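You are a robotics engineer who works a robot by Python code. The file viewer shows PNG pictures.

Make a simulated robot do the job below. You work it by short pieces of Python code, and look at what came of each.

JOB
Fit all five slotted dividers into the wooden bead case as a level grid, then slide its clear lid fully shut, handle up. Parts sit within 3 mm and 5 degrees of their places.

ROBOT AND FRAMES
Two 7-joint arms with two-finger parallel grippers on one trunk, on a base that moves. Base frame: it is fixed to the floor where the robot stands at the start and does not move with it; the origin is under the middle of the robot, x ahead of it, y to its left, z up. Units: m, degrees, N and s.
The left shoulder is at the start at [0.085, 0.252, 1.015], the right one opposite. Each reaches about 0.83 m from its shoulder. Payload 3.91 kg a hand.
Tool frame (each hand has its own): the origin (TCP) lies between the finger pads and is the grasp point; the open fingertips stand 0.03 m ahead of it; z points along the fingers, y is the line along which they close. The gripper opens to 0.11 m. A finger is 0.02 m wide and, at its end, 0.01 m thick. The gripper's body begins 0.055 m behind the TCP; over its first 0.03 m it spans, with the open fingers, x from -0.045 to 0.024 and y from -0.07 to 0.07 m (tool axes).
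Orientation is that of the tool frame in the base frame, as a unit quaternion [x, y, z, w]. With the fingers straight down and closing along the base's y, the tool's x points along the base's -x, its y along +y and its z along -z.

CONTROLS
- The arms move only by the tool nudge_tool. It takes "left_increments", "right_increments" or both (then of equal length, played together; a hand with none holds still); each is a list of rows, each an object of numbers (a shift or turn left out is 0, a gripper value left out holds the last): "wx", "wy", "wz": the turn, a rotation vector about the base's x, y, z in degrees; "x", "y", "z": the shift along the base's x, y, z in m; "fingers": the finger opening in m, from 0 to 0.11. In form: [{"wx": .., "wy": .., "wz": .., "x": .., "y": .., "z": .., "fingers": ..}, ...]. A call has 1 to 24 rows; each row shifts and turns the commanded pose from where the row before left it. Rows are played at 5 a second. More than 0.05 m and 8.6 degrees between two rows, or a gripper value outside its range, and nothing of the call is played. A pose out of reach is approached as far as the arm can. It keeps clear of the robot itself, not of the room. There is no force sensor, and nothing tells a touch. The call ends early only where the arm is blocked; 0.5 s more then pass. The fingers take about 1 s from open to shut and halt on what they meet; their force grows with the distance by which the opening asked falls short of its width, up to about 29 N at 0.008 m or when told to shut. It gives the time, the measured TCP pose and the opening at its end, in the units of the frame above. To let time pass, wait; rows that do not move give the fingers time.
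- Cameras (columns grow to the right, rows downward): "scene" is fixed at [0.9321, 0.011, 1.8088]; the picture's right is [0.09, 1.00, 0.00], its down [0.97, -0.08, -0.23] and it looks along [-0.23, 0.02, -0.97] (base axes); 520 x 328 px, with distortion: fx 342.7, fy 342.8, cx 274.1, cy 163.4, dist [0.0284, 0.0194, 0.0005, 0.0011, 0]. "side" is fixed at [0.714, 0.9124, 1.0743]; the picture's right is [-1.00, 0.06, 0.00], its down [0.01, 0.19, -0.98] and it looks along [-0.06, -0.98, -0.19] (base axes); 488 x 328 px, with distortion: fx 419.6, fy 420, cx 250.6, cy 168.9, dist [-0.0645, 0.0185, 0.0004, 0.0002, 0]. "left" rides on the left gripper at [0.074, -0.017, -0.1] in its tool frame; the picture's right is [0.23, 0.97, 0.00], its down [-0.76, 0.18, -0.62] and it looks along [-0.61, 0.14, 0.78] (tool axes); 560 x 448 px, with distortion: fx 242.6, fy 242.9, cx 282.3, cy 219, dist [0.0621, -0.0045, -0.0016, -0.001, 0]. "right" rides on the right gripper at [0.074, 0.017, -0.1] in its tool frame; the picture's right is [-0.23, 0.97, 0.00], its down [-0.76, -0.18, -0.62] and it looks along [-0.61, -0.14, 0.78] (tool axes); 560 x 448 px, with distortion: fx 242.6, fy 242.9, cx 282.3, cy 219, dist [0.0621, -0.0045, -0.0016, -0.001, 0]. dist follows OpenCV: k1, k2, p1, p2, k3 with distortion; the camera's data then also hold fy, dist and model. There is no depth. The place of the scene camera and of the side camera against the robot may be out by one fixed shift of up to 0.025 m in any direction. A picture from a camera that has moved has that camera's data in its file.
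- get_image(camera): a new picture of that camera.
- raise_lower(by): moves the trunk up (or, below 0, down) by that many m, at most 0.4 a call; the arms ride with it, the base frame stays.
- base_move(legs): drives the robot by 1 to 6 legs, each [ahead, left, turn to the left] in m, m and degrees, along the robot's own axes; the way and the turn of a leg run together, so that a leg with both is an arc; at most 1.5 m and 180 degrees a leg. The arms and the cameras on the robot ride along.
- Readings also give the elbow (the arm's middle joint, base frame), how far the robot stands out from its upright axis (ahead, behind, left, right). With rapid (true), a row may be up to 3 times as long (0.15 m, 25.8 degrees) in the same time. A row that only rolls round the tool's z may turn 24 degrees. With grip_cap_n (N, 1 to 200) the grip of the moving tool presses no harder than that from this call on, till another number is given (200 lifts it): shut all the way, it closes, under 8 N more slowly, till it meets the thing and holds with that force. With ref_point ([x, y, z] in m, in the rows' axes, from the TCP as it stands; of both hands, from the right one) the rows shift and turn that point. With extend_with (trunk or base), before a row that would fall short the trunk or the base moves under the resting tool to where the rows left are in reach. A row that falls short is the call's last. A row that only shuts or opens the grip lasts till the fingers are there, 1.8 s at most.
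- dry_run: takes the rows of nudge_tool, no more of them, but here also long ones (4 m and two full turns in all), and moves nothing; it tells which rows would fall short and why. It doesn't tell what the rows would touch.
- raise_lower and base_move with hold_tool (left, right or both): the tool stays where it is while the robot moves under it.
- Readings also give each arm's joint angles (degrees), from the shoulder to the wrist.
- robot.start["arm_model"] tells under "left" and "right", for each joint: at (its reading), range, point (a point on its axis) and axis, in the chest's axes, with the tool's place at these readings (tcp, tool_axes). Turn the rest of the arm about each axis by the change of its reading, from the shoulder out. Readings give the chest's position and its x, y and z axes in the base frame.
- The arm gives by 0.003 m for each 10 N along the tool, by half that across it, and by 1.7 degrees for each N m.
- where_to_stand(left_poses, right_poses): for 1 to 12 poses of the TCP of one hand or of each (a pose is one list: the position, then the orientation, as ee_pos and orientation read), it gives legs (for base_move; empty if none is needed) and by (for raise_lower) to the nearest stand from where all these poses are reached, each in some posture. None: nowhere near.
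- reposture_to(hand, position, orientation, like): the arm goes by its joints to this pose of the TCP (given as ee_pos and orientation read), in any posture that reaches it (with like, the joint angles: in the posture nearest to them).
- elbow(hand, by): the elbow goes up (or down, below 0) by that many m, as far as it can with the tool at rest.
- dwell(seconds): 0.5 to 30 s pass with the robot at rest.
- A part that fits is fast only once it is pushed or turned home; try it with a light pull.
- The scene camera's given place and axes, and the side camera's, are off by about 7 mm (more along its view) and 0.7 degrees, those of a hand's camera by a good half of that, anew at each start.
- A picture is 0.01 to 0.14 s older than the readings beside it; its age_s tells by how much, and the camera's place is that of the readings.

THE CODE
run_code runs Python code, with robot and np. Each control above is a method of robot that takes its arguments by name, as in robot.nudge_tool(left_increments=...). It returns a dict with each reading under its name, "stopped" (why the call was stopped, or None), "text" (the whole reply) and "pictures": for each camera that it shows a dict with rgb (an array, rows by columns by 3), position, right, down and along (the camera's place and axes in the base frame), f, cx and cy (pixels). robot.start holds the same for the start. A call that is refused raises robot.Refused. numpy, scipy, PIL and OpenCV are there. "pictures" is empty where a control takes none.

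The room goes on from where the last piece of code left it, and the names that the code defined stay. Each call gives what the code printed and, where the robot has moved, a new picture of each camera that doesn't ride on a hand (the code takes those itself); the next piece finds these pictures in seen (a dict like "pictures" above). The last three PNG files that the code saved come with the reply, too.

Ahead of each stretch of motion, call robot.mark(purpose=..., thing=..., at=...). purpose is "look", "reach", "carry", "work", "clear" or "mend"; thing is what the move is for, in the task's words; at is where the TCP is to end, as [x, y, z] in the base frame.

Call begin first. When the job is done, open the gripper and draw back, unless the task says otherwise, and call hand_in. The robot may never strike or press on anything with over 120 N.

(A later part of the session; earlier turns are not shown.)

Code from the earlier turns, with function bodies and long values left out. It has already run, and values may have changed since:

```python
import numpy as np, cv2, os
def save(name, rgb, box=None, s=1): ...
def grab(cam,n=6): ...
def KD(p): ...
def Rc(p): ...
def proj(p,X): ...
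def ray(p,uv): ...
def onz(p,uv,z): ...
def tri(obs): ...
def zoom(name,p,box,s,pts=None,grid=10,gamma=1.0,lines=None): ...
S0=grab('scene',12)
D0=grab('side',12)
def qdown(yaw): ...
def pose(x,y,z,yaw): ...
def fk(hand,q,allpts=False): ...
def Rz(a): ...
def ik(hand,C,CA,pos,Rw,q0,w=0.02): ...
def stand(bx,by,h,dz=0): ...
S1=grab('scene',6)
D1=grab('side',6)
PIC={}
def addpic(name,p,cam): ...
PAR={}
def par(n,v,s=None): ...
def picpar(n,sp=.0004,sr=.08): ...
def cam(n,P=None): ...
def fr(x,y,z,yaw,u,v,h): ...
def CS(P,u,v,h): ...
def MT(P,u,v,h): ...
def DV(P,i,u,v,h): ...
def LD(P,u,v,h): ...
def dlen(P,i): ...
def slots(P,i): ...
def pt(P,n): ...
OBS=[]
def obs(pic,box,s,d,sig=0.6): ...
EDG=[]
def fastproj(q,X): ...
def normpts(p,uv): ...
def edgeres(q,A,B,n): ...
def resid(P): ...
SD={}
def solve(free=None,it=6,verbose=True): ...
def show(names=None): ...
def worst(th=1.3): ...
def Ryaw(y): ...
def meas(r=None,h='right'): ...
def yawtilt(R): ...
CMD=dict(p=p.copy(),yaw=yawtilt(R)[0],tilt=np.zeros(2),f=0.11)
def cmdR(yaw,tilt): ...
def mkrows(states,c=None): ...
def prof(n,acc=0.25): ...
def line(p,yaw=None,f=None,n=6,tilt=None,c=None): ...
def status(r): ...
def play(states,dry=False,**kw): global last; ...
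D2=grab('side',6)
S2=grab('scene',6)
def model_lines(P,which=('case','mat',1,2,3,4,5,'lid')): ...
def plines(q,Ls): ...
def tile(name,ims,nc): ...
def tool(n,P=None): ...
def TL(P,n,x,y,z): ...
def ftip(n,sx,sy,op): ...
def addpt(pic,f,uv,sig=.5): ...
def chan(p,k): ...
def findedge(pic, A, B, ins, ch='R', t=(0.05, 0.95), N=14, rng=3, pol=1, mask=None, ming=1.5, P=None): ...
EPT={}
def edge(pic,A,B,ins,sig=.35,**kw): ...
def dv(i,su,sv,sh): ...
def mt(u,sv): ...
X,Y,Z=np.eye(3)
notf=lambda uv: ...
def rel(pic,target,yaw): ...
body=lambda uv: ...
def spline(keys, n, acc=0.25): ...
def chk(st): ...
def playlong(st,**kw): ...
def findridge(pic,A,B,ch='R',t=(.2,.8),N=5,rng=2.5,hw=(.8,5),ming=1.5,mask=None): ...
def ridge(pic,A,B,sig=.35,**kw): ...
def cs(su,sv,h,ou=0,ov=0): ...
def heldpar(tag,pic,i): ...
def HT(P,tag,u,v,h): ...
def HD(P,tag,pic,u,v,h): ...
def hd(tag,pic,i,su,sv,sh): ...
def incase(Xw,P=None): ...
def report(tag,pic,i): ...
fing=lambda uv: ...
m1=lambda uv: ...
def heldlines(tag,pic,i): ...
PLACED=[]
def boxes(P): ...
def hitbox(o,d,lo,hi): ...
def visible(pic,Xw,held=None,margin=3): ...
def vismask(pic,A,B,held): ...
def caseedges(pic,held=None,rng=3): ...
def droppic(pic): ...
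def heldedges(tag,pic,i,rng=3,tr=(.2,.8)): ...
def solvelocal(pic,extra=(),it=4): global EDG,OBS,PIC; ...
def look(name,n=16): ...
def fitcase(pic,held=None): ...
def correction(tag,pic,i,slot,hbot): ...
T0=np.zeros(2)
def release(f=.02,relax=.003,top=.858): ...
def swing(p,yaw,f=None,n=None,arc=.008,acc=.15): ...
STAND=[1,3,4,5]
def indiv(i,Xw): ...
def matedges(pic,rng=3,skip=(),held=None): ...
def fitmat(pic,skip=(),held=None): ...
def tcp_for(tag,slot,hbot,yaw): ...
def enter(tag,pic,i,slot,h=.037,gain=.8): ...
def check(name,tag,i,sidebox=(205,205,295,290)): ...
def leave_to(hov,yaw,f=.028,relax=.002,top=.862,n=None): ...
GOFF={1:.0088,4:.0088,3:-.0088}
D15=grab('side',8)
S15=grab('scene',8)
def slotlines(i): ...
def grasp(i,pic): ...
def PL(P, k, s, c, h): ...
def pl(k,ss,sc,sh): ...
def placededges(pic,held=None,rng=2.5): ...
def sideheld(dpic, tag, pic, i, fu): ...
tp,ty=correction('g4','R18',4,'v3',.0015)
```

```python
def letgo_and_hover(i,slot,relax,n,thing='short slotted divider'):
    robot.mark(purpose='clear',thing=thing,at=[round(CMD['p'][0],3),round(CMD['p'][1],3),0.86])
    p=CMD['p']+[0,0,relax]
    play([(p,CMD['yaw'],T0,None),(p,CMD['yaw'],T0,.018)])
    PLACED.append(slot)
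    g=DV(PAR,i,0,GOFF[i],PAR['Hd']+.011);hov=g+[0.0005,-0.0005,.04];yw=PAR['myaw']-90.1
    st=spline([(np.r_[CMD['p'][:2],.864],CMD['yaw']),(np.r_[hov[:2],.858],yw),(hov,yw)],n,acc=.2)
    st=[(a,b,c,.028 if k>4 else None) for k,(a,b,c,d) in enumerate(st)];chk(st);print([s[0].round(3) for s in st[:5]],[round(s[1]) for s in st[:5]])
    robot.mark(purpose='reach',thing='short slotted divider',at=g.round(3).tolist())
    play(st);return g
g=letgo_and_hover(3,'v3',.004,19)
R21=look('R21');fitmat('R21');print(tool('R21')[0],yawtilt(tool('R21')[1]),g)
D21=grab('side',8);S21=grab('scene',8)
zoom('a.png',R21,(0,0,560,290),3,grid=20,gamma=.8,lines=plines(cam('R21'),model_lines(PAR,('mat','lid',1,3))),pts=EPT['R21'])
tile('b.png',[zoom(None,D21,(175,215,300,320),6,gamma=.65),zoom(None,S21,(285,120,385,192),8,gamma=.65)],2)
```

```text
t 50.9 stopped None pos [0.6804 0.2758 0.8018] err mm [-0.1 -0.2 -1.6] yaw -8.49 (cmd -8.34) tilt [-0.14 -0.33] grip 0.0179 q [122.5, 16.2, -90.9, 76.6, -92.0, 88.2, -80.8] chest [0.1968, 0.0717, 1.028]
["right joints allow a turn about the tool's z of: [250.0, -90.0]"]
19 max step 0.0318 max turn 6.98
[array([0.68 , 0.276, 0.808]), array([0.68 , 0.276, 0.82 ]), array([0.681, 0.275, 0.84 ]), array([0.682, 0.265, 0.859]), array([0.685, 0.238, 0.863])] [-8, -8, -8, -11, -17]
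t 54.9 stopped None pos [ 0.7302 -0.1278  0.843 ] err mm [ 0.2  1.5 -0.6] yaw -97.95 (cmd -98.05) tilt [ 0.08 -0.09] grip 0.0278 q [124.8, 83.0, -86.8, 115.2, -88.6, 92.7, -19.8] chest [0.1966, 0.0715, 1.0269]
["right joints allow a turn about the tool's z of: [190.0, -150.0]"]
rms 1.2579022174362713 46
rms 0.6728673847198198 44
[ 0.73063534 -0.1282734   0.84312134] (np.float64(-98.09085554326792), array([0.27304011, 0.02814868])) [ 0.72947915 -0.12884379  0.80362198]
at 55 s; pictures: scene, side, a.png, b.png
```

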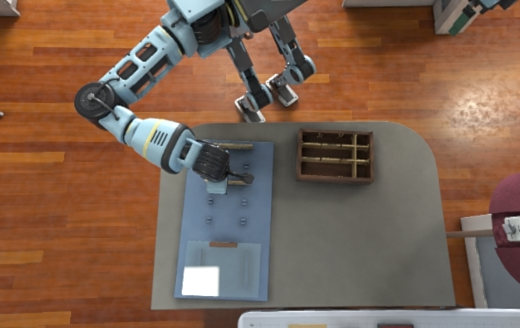

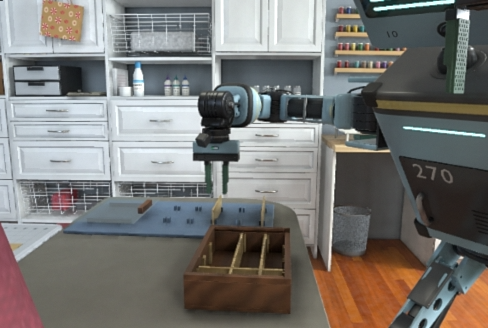

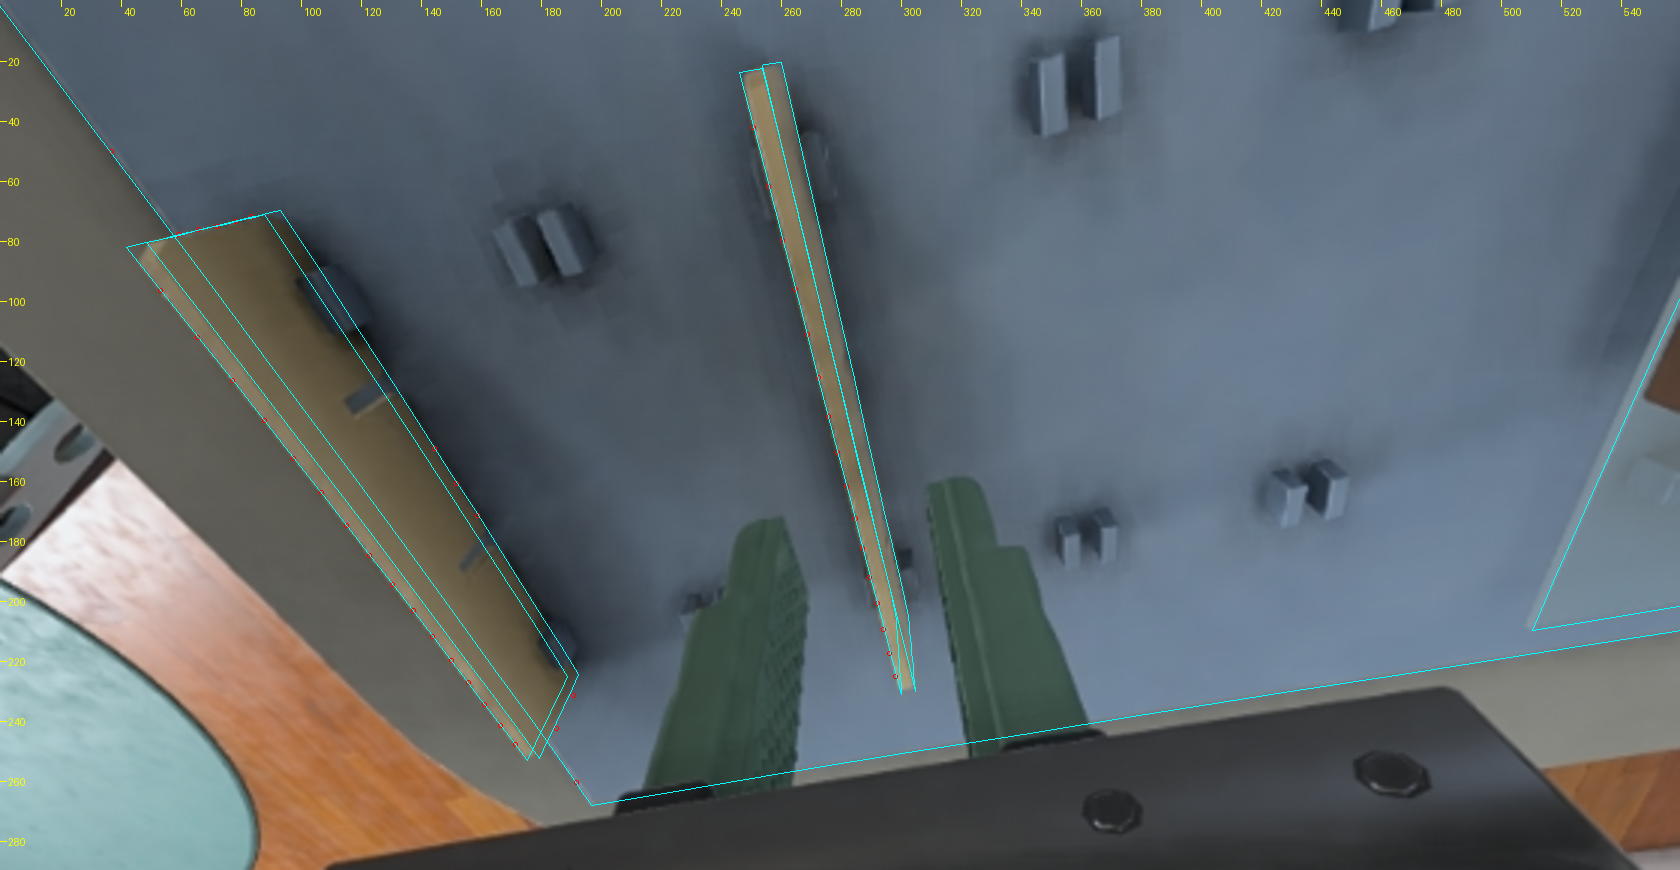

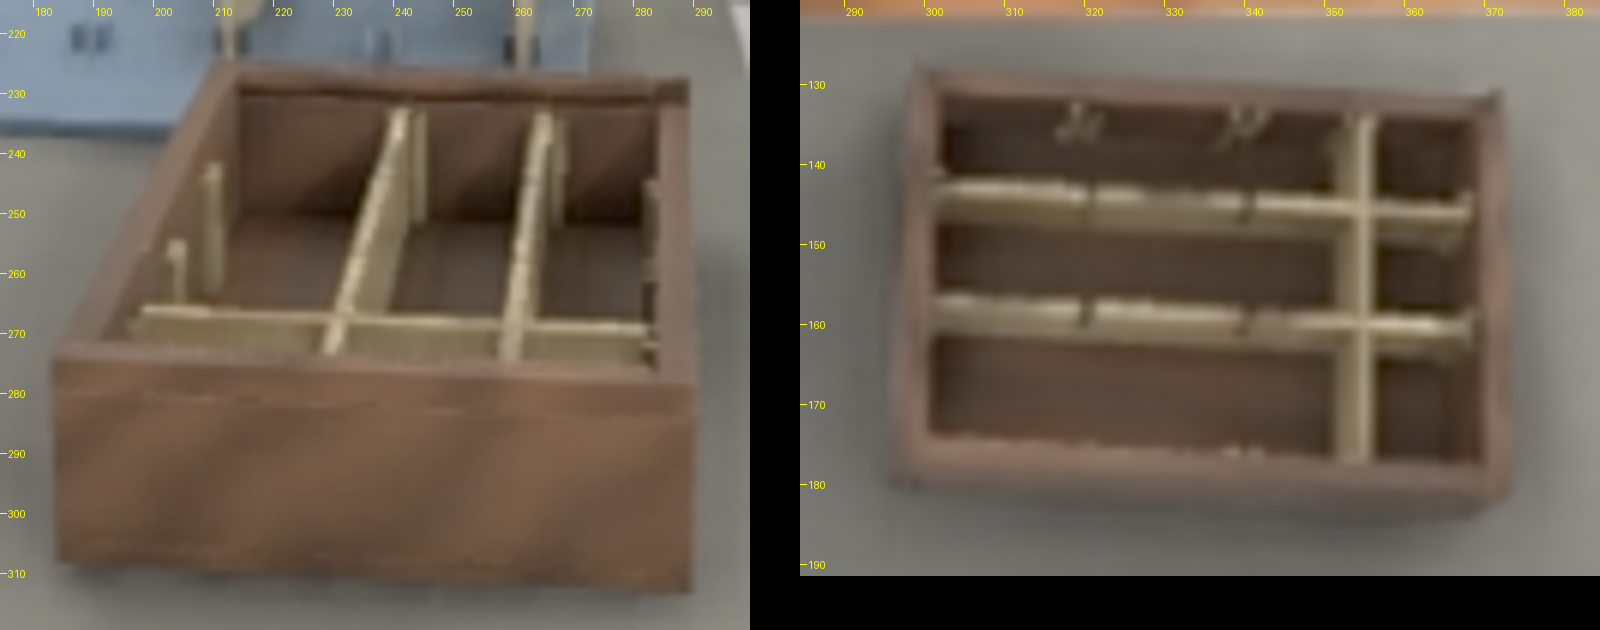

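```python
def caseshift(Dp,Sp):
    global OBS,EDG,PIC
    keep=dict(PAR);O,E_,PC=OBS,EDG,PIC
    OBS=[];EDG=[];PIC={'Dx':dict(Dp,cam='side'),'Sx':dict(Sp,cam='scene')}
    try:
        edge('Dx',cs(1,1,0,1,1),cs(1,1,'H',1,1),X,ch='B',rng=2.5,N=8,t=(.3,.9))
        edge('Dx',cs(-1,1,0,1,1),cs(-1,1,'H',1,1),-X,ch='B',rng=2.5,N=8,t=(.3,.9))
        edge('Dx',cs(1,-1,'H',1,1),cs(1,1,'H',1,1),X,ch='B',rng=2.5,N=12,t=(.35,.9))
        edge('Dx',cs(1,1,0,1,1),cs(-1,1,0,1,1),Z,ch='RB',rng=2.5,N=20)
        edge('Dx',cs(-1,-1,'H',1,1),cs(-1,-1,'hn',1,1),-X,ch='B',rng=2.5,N=4,t=(.2,.9))
        edge('Sx',cs(-1,1,'H',1,1),cs(1,1,'H',1,1),-Y,ch='RB',rng=2.5,N=14)
        edge('Sx',cs(-1,-1,'hn',1,1),cs(-1,1,'hn',1,1),X,ch='RB',rng=2.5,N=14)
        edge('Sx',cs(-1,-1,0,1,1),cs(1,-1,0,1,1),Y,ch='RB',rng=2.5,N=14)
        sd=dict(SD);solve(['cx','cy','cyaw'],it=3,verbose=False);SD.update(sd)
        out=np.array([(PAR['cx']-keep['cx'])*1000,(PAR['cy']-keep['cy'])*1000,PAR['cyaw']-keep['cyaw']])
    finally:
        OBS,EDG,PIC=O,E_,PC;PAR.update(keep)
    return out
c0=caseshift(D0,S0)
for n,a,b in(('1',D1,S1),('2',D2,S2),('15',D15,S15),('21',D21,S21)): print(n,(caseshift(a,b)-c0).round(2))
grasp(3,'R21')
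R22=look('R22');fitmat('R22',skip=(3,))
heldpar('g3','R22',3)
zoom('a.png',R22,(0,0,560,290),3,grid=20,gamma=.8,lines=plines(cam('R22'),model_lines(PAR,('mat','lid',1))+heldlines('g3','R22',3)),pts=EPT['R22'])
yw=PAR['cyaw']-180
hv=tcp_for('g3','v2',.060,yw)-np.array([-.0005,.001,.001])
up=np.r_[CMD['p'][:2],.872]
st=spline([(up,CMD['yaw']),(np.r_[hv[:2],.872],yw),(hv,yw)],19,acc=.2);chk(st);print([s[0].round(3) for s in st[:5]],[round(s[1]) for s in st[:5]],[s[0].round(3) for s in st[-5:]],[round(s[1]) for s in st[-5:]])
play(st,dry=True)
```

```text
1 [ 0.03 -0.07 -0.01]
2 [ 0.01  0.01 -0.02]
15 [ 0.15 -0.01 -0.01]
21 [ 0.5   1.26 -0.2 ]
t 56.8 stopped None pos [ 0.7296 -0.1282  0.8041] err mm [ 0.8  1.7 -0.5] yaw -97.95 (cmd -97.88) tilt [-0.08  0.09] grip 0.0028 q [120.1, 83.1, -88.8, 115.4, -92.0, 87.1, -19.6] chest [0.1967, 0.0716, 1.0269]
["right joints allow a turn about the tool's z of: [190.0, -150.0]"]
rms 0.20670985633588415 19
rms 0.19613748489028243 19
held [ 0.0082 -0.0004  0.0117] [ 1.0e+00 -7.0e-04 -1.5e-03]
19 max step 0.029 max turn 7.17
[array([ 0.729, -0.13 ,  0.809]), array([ 0.729, -0.13 ,  0.821]), array([ 0.729, -0.13 ,  0.842]), array([ 0.728, -0.123,  0.863]), array([ 0.725, -0.102,  0.872])] [-98, -98, -98, -100, -105] [array([0.682, 0.184, 0.872]), array([0.678, 0.21 , 0.871]), array([0.676, 0.224, 0.865]), array([0.675, 0.23 , 0.86 ]), array([0.675, 0.232, 0.858])] [-176, -183, -186, -188, -188]
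every row is in reach
at 57 s; pictures: scene, side, a.png
```

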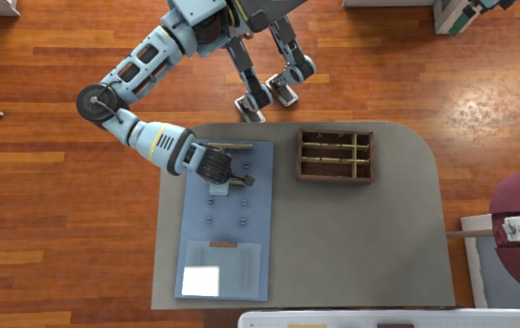

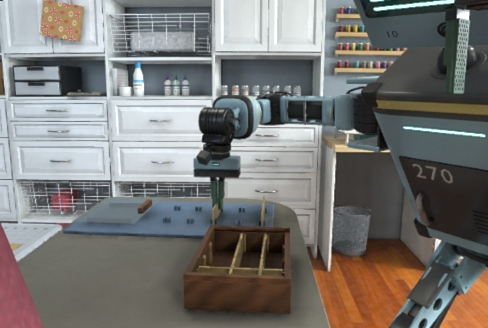

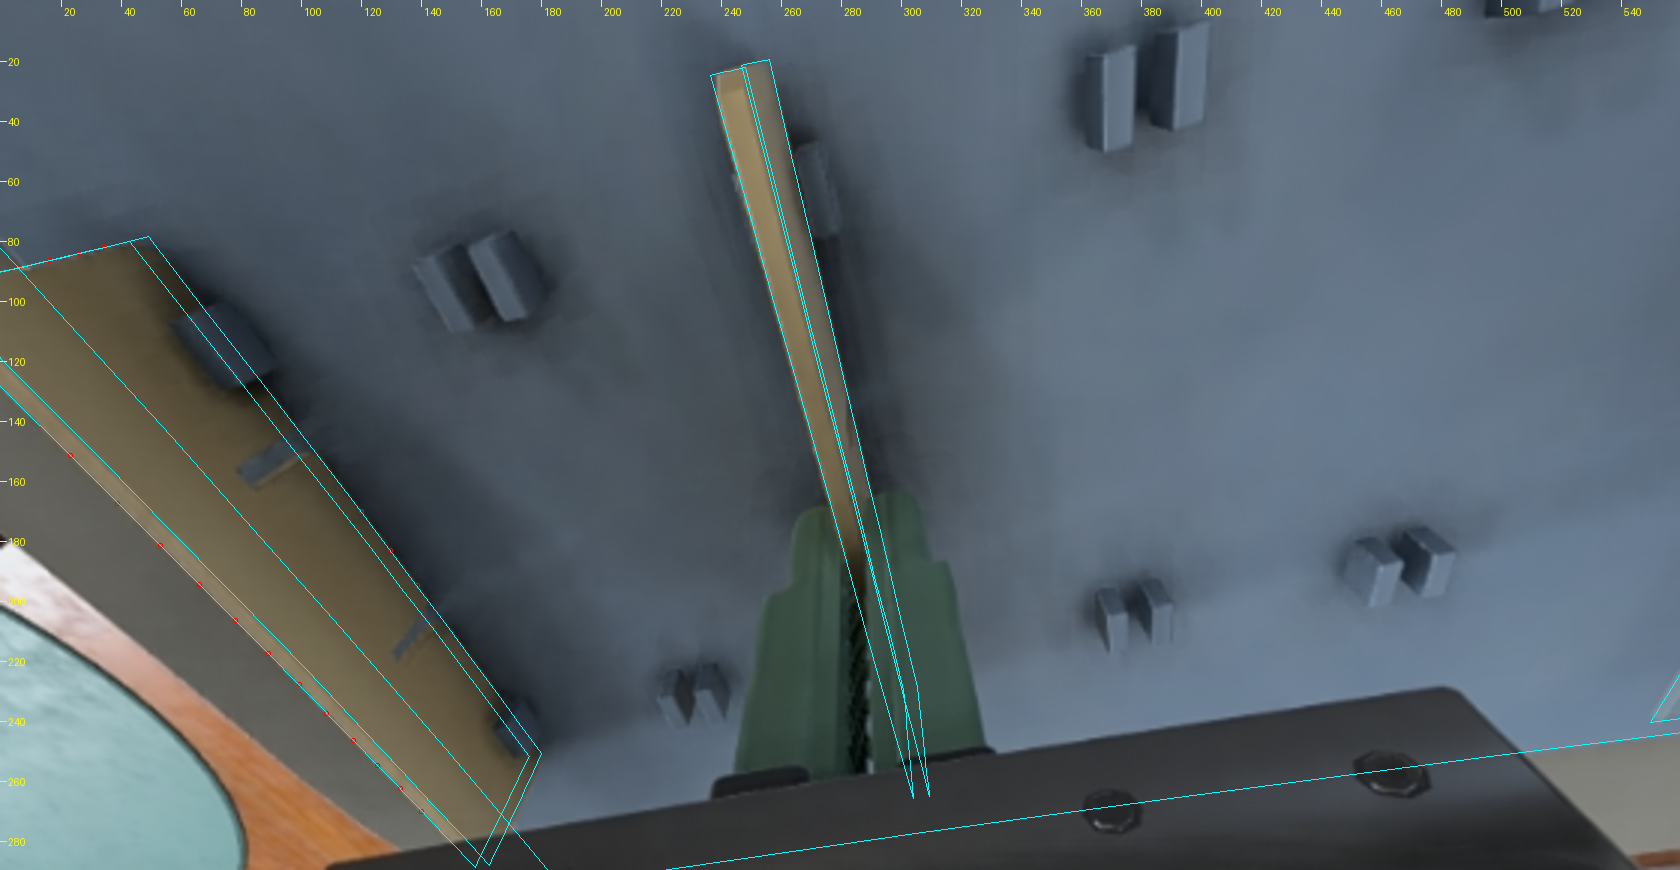

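```python
PAR_E0=dict(PAR)
d=caseshift(D21,S21)-c0
PAR['cx']+=d[0]/1000;PAR['cy']+=d[1]/1000;PAR['cyaw']+=d[2]
def solveonly(pics,names,it=3):
    global OBS,EDG,PIC
    O,E_,PC=OBS,EDG,PIC
    OBS=[o for o in O if o[0] in pics];EDG=[e for e in E_ if e[0] in pics];PIC={p:PC[p] for p in pics}
    try: solve(names,it=it)
    finally: OBS,EDG,PIC=O,E_,PC
def pp(pic): return [f'{pic}_{k}{i}' for k in 'pr' for i in range(3)]
def gp(tag): return [tag+k for k in('x','y','z','yaw','pdeg','rdeg')]
yw=PAR['cyaw']-180
hv=tcp_for('g3','v2',.060,yw)-np.array([-.0005,.001,.001])
st=spline([(up,CMD['yaw']),(np.r_[hv[:2],.872],yw),(hv,yw)],19,acc=.2)
robot.mark(purpose='carry',thing='short slotted divider',at=[round(hv[0],3),round(hv[1],3),0.805])
play(st);STAND.remove(3)
R23=look('R23');D23=grab('side',8);addpic('D23',D23,'side')
fitcase('R23',('g3',3));report('g3','R23',3)
placededges('R23',('g3',3));heldedges('g3','R23',3,tr=(.1,.75));sideheld('D23','g3','R23',3,(238,258))
solveonly(['R23','D23'],pp('R23')+gp('g3'));show(pp('R23')+gp('g3'));report('g3','R23',3)
zoom('a.png',R23,(0,0,560,290),3,grid=20,gamma=.65,lines=plines(cam('R23'),model_lines(PAR,('case',))+heldlines('g3','R23',3)),pts=EPT['R23'])
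tile('c.png',[zoom(None,D23,(178,205,300,300),7,grid=10,gamma=.7),zoom(None,D23,(178,205,300,300),7,grid=10,gamma=.7,lines=plines(cam('D23'),heldlines('g3','R23',3)),pts=EPT['D23'])],2)
```

```text
t 61.1 stopped None pos [0.6746 0.2362 0.8582] err mm [-0.6  2.7 -0.2] yaw -188.72 (cmd -188.67) tilt [0. 0.] grip 0.0028 q [129.6, 23.8, -91.1, 87.3, -85.8, 90.9, 102.3] chest [0.1968, 0.0719, 1.0267]
["right joints allow a turn about the tool's z of: [70.0, -270.0]"]
rms 0.27314498650379354 62
rms 0.4195048165739568 62
R23 tool [0.6742 0.2371 0.8586] -cmd [-1.05  3.59  0.21] (np.float64(171.26007141918313), array([0.15000507, 0.04862297]))
R23_p0=-0.46(0.48) R23_p1=1.00(0.35) R23_p2=0.74(0.17) R23_r0=0.06(0.10) R23_r1=0.03(0.11) R23_r2=-0.00(0.07)
1 bottom [68.08 20.34 59.22] top [68.07 20.25 98.62]
0 bottom [-0.99 20.43 59.2 ] top [-1.   20.34 98.6 ]
-1 bottom [-70.07  20.52  59.19] top [-70.08  20.42  98.58]
rms 0.3784749864766818 161
R23_p0=-0.17(0.38) R23_p1=1.34(0.31) R23_p2=0.85(0.15) R23_r0=-0.00(0.10) R23_r1=0.10(0.09) R23_r2=-0.00(0.06) g3x=7.83(0.24) g3y=-0.04(0.15) g3z=11.42(0.26) g3yaw=-0.03(0.19) g3pdeg=-0.15(0.17) g3rdeg=0.13(0.20)
1 bottom [67.61 20.22 59.72] top [67.5  20.19 99.12]
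0 bottom [-1.47 20.33 59.54] top [-1.57 20.3  98.94]
-1 bottom [-70.54  20.44  59.35] top [-70.65  20.41  98.75]
at 61 s; pictures: scene, side, a.png, c.png
```

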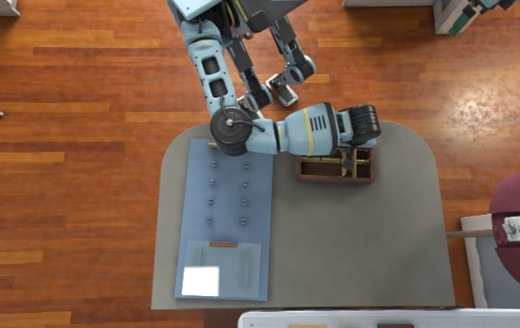

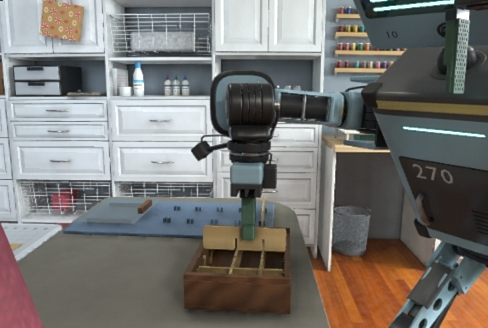

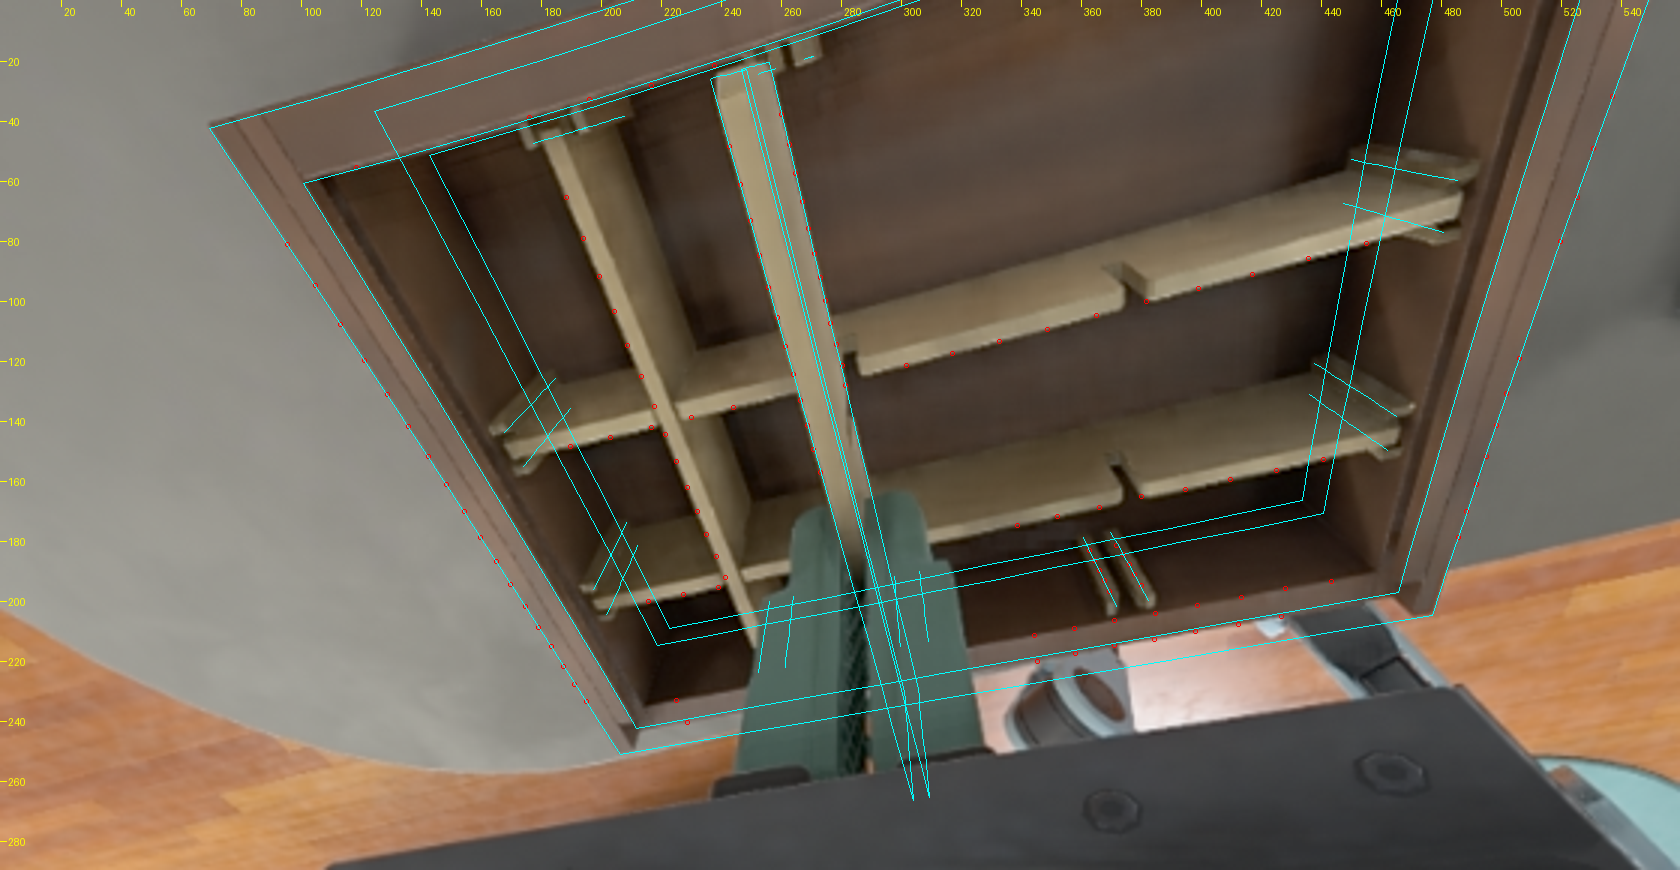

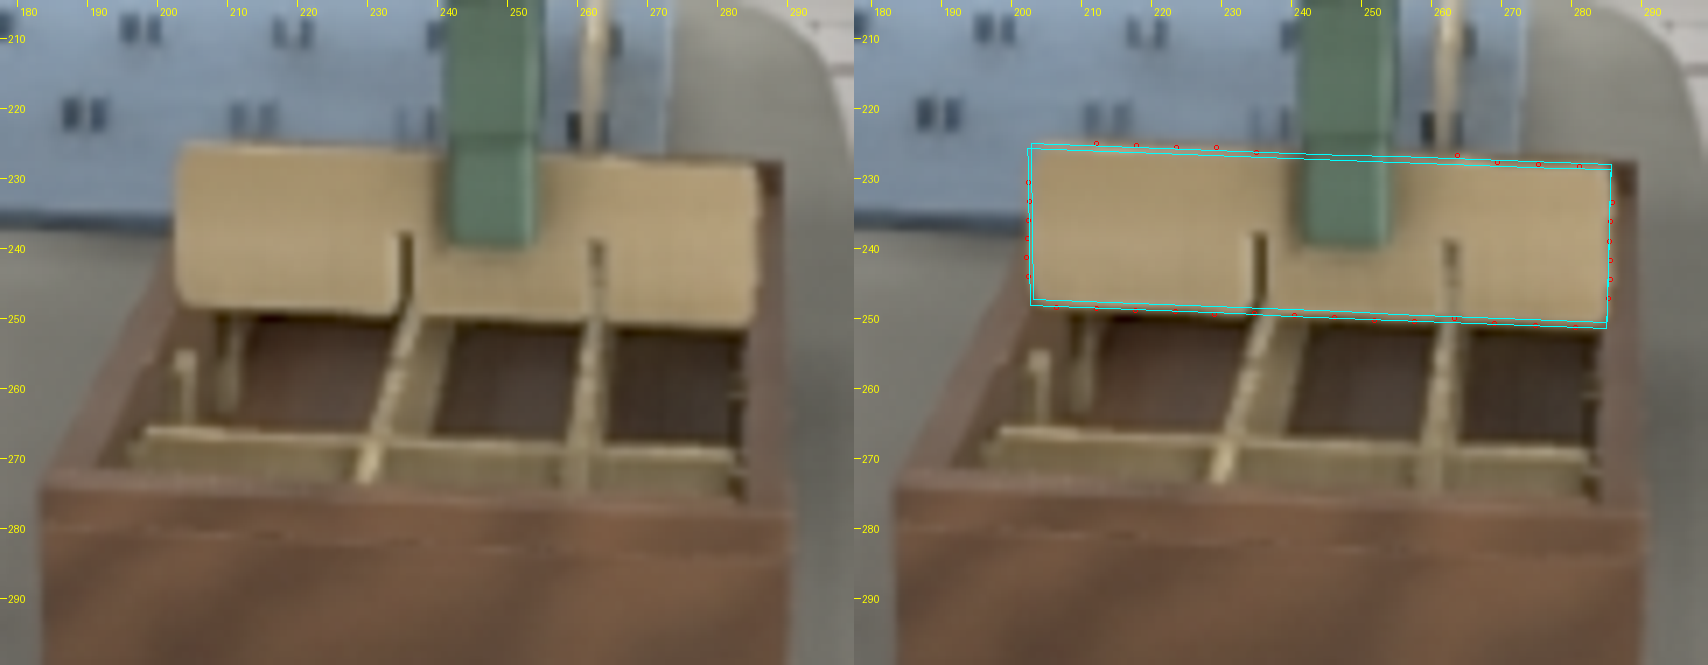

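```python
def remeasure(name,tag,i,fu=(236,258)):
    p=look(name);d=grab('side',8);addpic('D'+name,d,'side')
    fitcase(name,(tag,i));placededges(name,(tag,i));solvelocal(name);report(tag,name,i)
    zoom('a.png',p,(0,0,560,290),3,grid=20,gamma=.6,lines=plines(cam(name),heldlines(tag,name,i)),pts=EPT[name])
    bx=(185,210,295,295)
    tile('b.png',[zoom(None,d,bx,8,grid=10,gamma=.7),zoom(None,d,bx,8,grid=10,gamma=.7,lines=plines(cam('D'+name),heldlines(tag,name,i)))],2)
tp,ty=correction('g3','R23',3,'v2',.049)
tp=tp-Rz(PAR['cyaw'])@np.array([.0003,0,0])
z0=CMD['p'][2]
play([(np.r_[tp[:2],z0+(tp[2]-z0)*s],ty,T0,None) for s in(.1,.55,1)])
remeasure('R24','g3',3)
```

```text
correction (case frame, mm) [  1.47  -2.49 -10.54] yaw 0.09 end height diff 0.37
t 62.0 stopped None pos [0.6753 0.2342 0.8468] err mm [-0.7  3.4 -1. ] yaw -188.60 (cmd -188.58) tilt [0. 0.] grip 0.0028 q [128.6, 24.3, -91.5, 87.8, -86.6, 90.0, 102.2] chest [0.1968, 0.0719, 1.0267]
["right joints allow a turn about the tool's z of: [70.0, -270.0]"]
rms 0.6275884685992608 67
rms 0.6125834844132592 69
R24 tool [0.6749 0.2346 0.8475] -cmd [-1.11  3.79 -0.36] (np.float64(171.47038426893127), array([0.05430269, 0.01596686]))
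R24_p0=-0.06(0.45) R24_p1=0.55(0.32) R24_p2=-0.10(0.13) R24_r0=-0.05(0.10) R24_r1=-0.14(0.10) R24_r2=0.07(0.06)
rms 0.5360118231545404 111
1 bottom [68.92 18.18 48.49] top [68.83 18.24 87.89]
0 bottom [-0.15 18.03 48.34] top [-0.24 18.09 87.73]
-1 bottom [-69.23  17.88  48.18] top [-69.32  17.94  87.58]
at 62 s; pictures: scene, side, a.png, b.png
```

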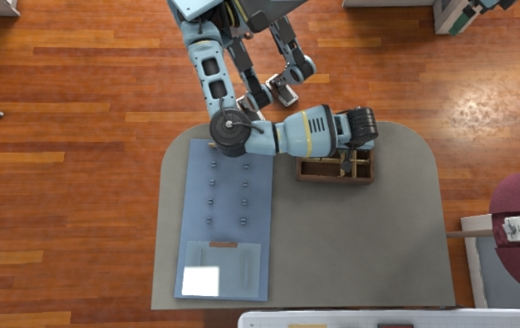

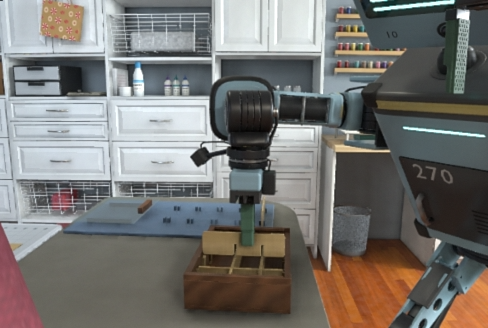

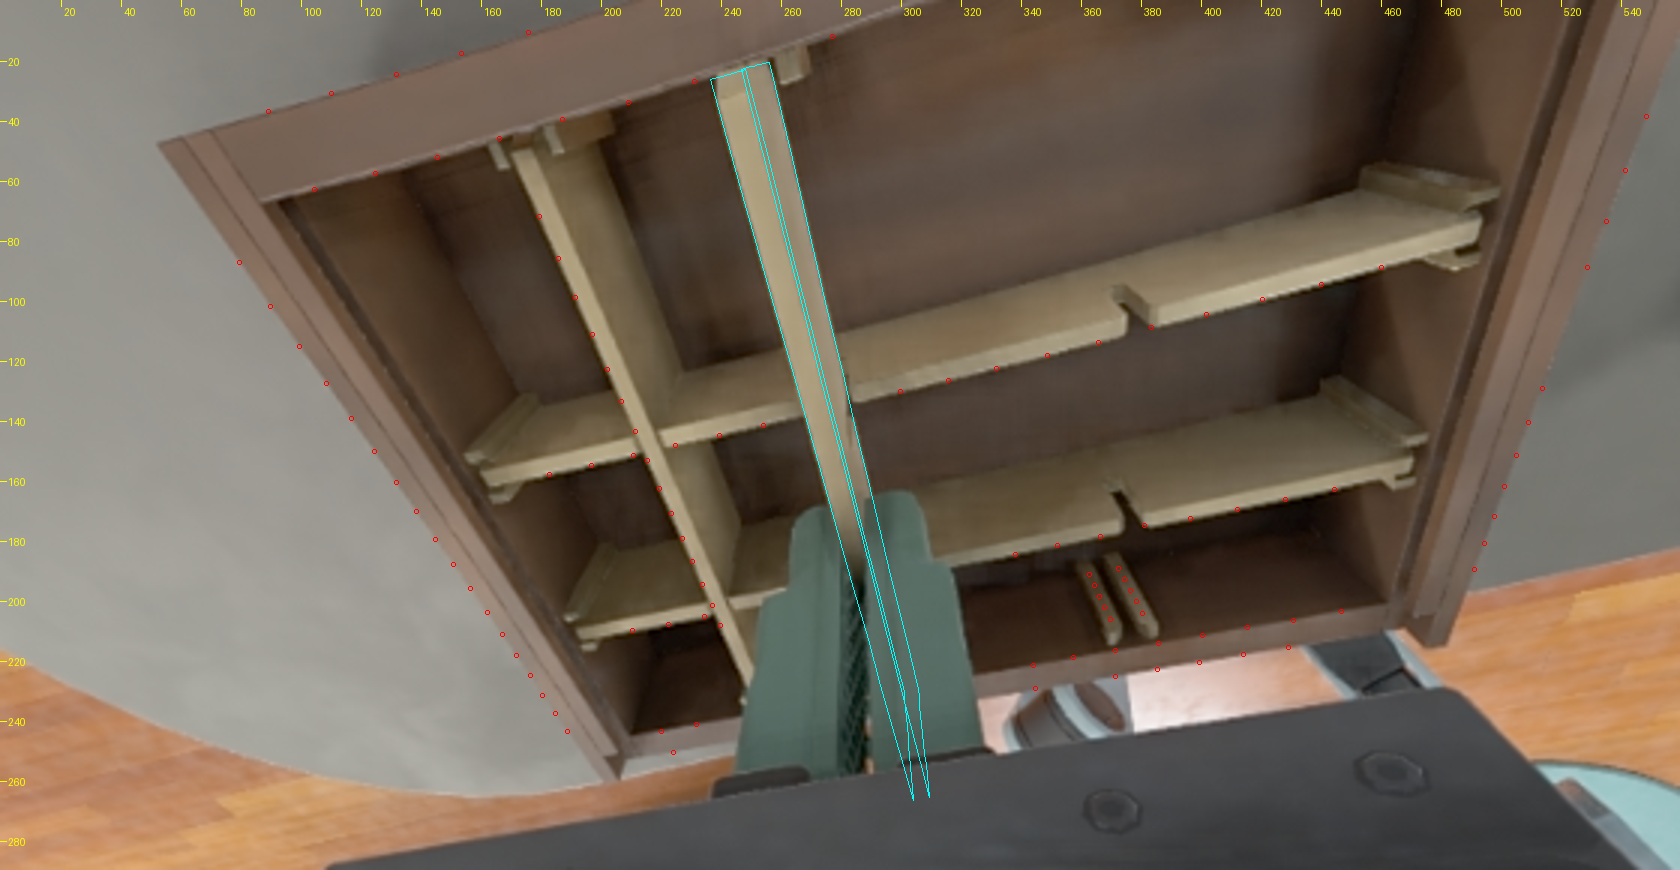

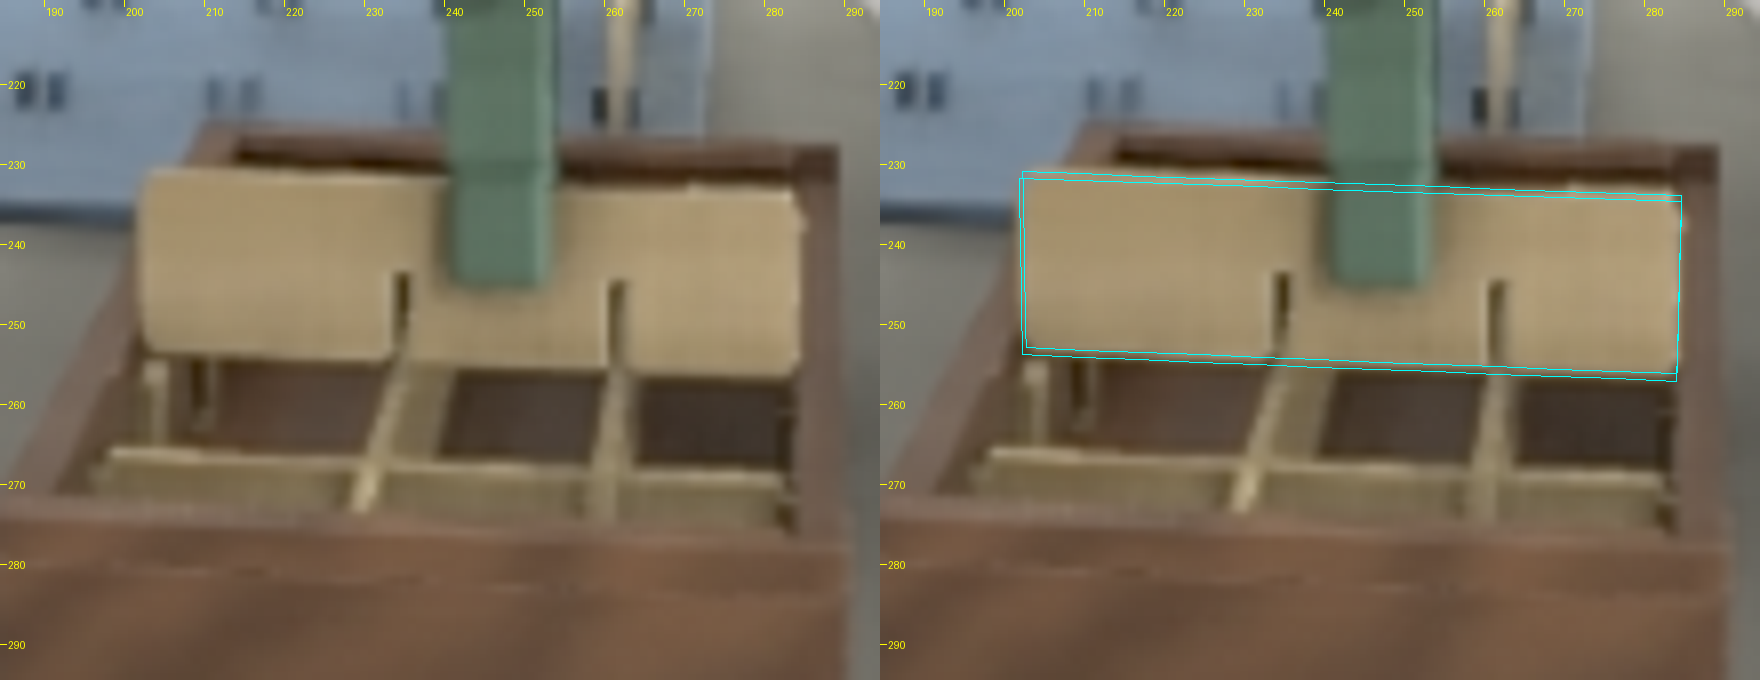

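```python
def home(tag,pic,i,slot,h=.0025):
    tp,ty=correction(tag,pic,i,slot,h);z0=CMD['p'][2];ty=CMD['yaw']+(ty-CMD['yaw'])*.6
    return play([(np.r_[tp[:2],z0+(tp[2]-z0)*s],ty,T0,None) for s in(.04,.11,.19,.29,.42,.56,.7,.83,.93,1)])
home('g3','R24',3,'v2')
remeasure('R25','g3',3)
```

```text
correction (case frame, mm) [  0.15  -0.18 -45.84] yaw -0.12 end height diff 0.31
t 64.2 stopped None pos [0.676  0.2336 0.8043] err mm [-0.1  3.   2.3] yaw -188.72 (cmd -188.65) tilt [0. 0.] grip 0.0028 q [126.1, 24.2, -94.9, 87.7, -88.8, 85.5, 102.2] chest [0.1967, 0.0718, 1.0249]
["right joints allow a turn about the tool's z of: [70.0, -270.0]"]
rms 3.65026268187743 20
rms 0.32379140377603705 16
R25 tool [0.6777 0.2345 0.8043] -cmd [1.54 3.82 2.26] (np.float64(171.3254928843817), array([-0.02677724, -0.03287031]))
R25_p0=0.54(0.52) R25_p1=-0.50(0.52) R25_p2=0.10(0.41) R25_r0=-0.06(0.13) R25_r1=-0.08(0.12) R25_r2=0.01(0.11)
rms 0.43575250077887784 40
1 bottom [70.14 18.39  5.33] top [70.05 18.46 44.72]
0 bottom [ 1.07 18.2   5.16] top [ 0.97 18.27 44.56]
-1 bottom [-68.01  18.     4.99] top [-68.1   18.08  44.39]
at 64 s; pictures: scene, side, a.png, b.png
```

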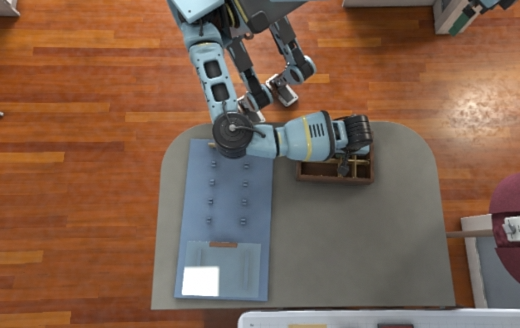

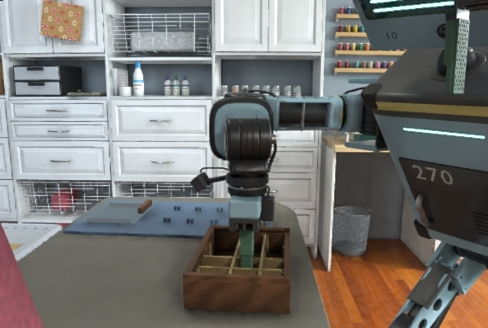

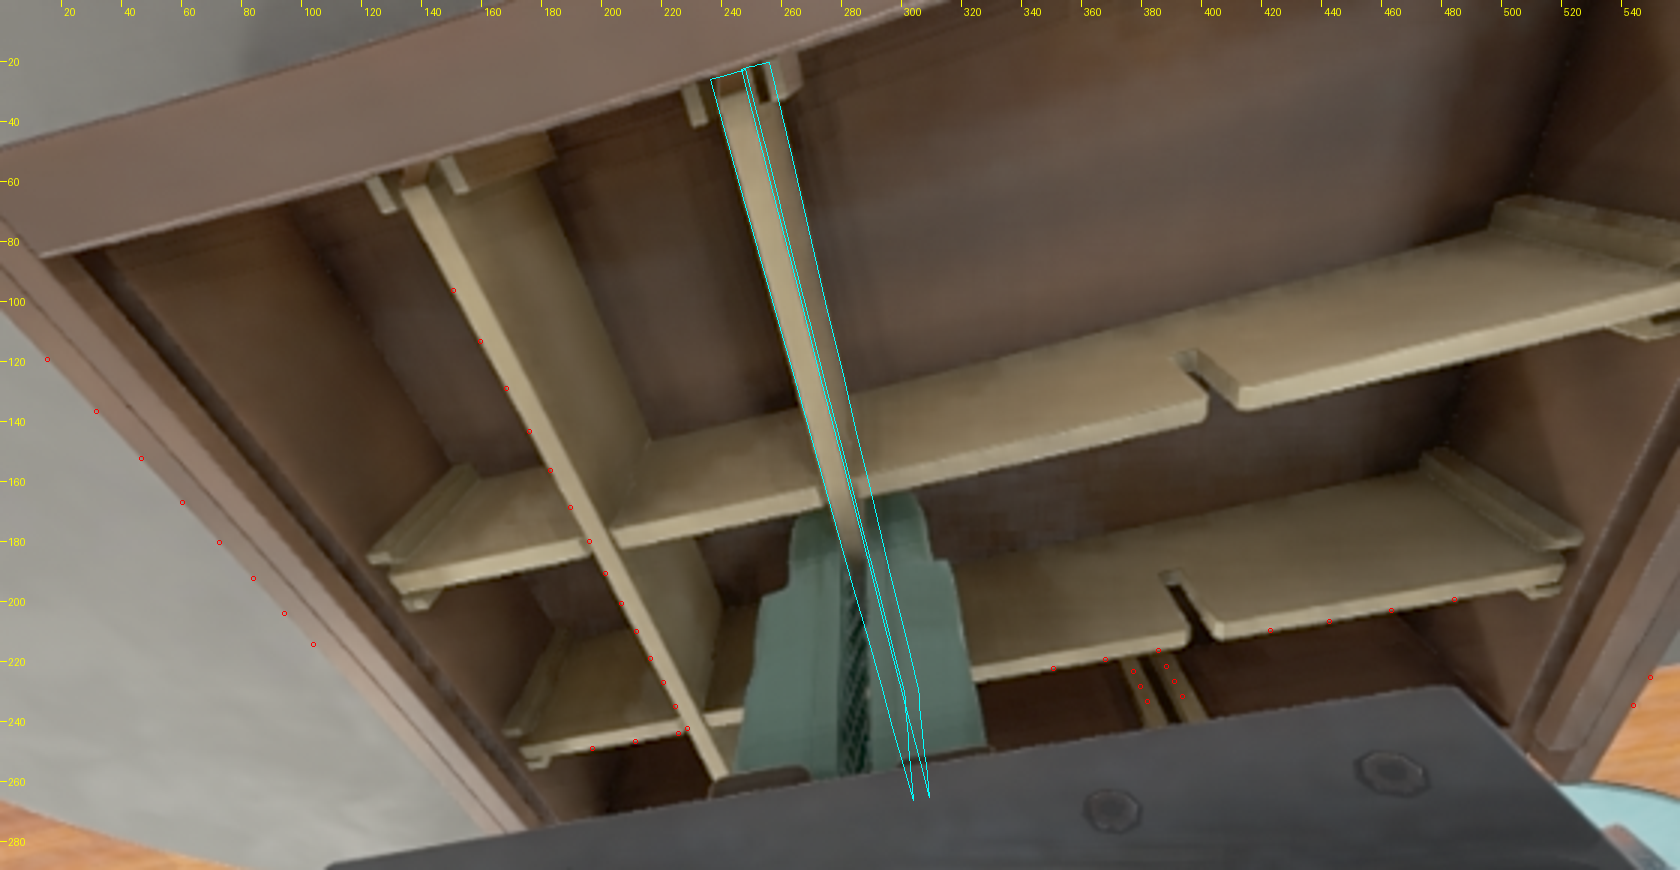

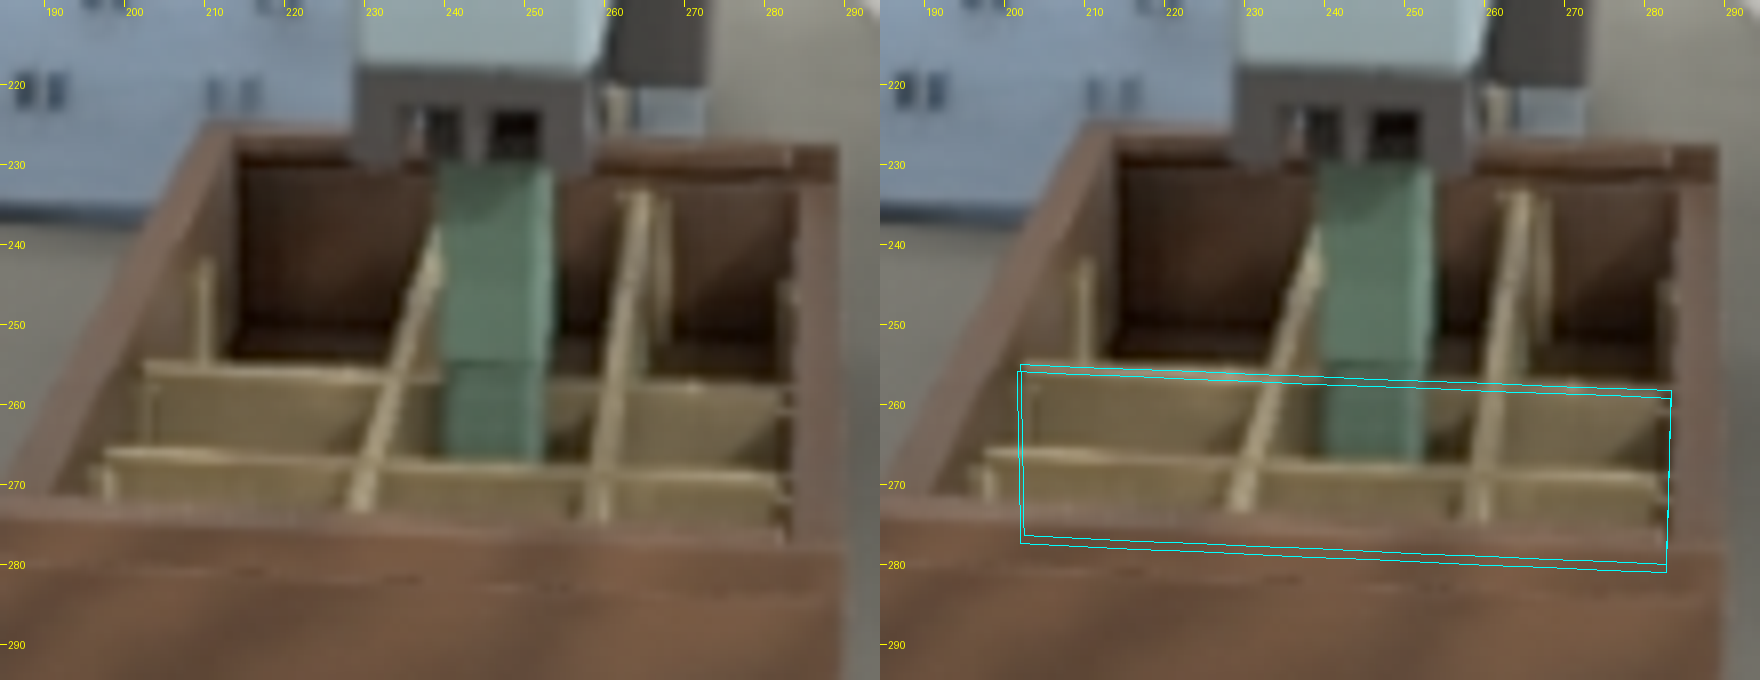

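```python
g=letgo_and_hover(1,'v2',.003,19)
R26=look('R26');fitmat('R26');print(tool('R26')[0],yawtilt(tool('R26')[1]),g)
D26=grab('side',8);S26=grab('scene',8)
zoom('a.png',R26,(0,0,560,290),3,grid=20,gamma=.8,lines=plines(cam('R26'),model_lines(PAR,('mat',1))),pts=EPT['R26'])
tile('b.png',[zoom(None,D26,(175,215,300,320),6,gamma=.65),zoom(None,S26,(285,120,385,192),8,gamma=.65)],2)
print(caseshift(D26,S26)-c0)
```

```text
t 64.9 stopped None pos [0.6758 0.2326 0.8052] err mm [-0.3  2.   0.2] yaw -188.72 (cmd -188.65) tilt [0. 0.] grip 0.018 q [126.2, 24.3, -94.8, 87.9, -88.8, 85.6, 102.3] chest [0.1967, 0.0719, 1.0249]
["right joints allow a turn about the tool's z of: [70.0, -270.0]"]
19 max step 0.0258 max turn 7.06
[array([0.676, 0.231, 0.809]), array([0.676, 0.231, 0.821]), array([0.676, 0.23 , 0.841]), array([0.675, 0.221, 0.859]), array([0.671, 0.2  , 0.863])] [-189, -189, -189, -186, -180]
t 69.0 stopped None pos [ 0.6169 -0.093   0.8412] err mm [-0.8  2.9 -2.4] yaw -98.28 (cmd -98.05) tilt [-0.07  0.09] grip 0.0275 q [130.1, 85.3, -91.4, 138.4, -86.9, 92.2, 1.5] chest [0.1973, 0.071, 1.0257]
["right joints allow a turn about the tool's z of: [170.0, -170.0]"]
rms 0.2995479611063654 24
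rms 0.3051396537489644 24
[ 0.61747184 -0.09177101  0.84097176] (np.float64(-98.2350359494716), array([-0.03485225,  0.15905263])) [ 0.61720164 -0.0953886   0.80362198]
[ 0.5168575  -0.02557038 -0.15150654]
at 69 s; pictures: scene, side, a.png, b.png
```

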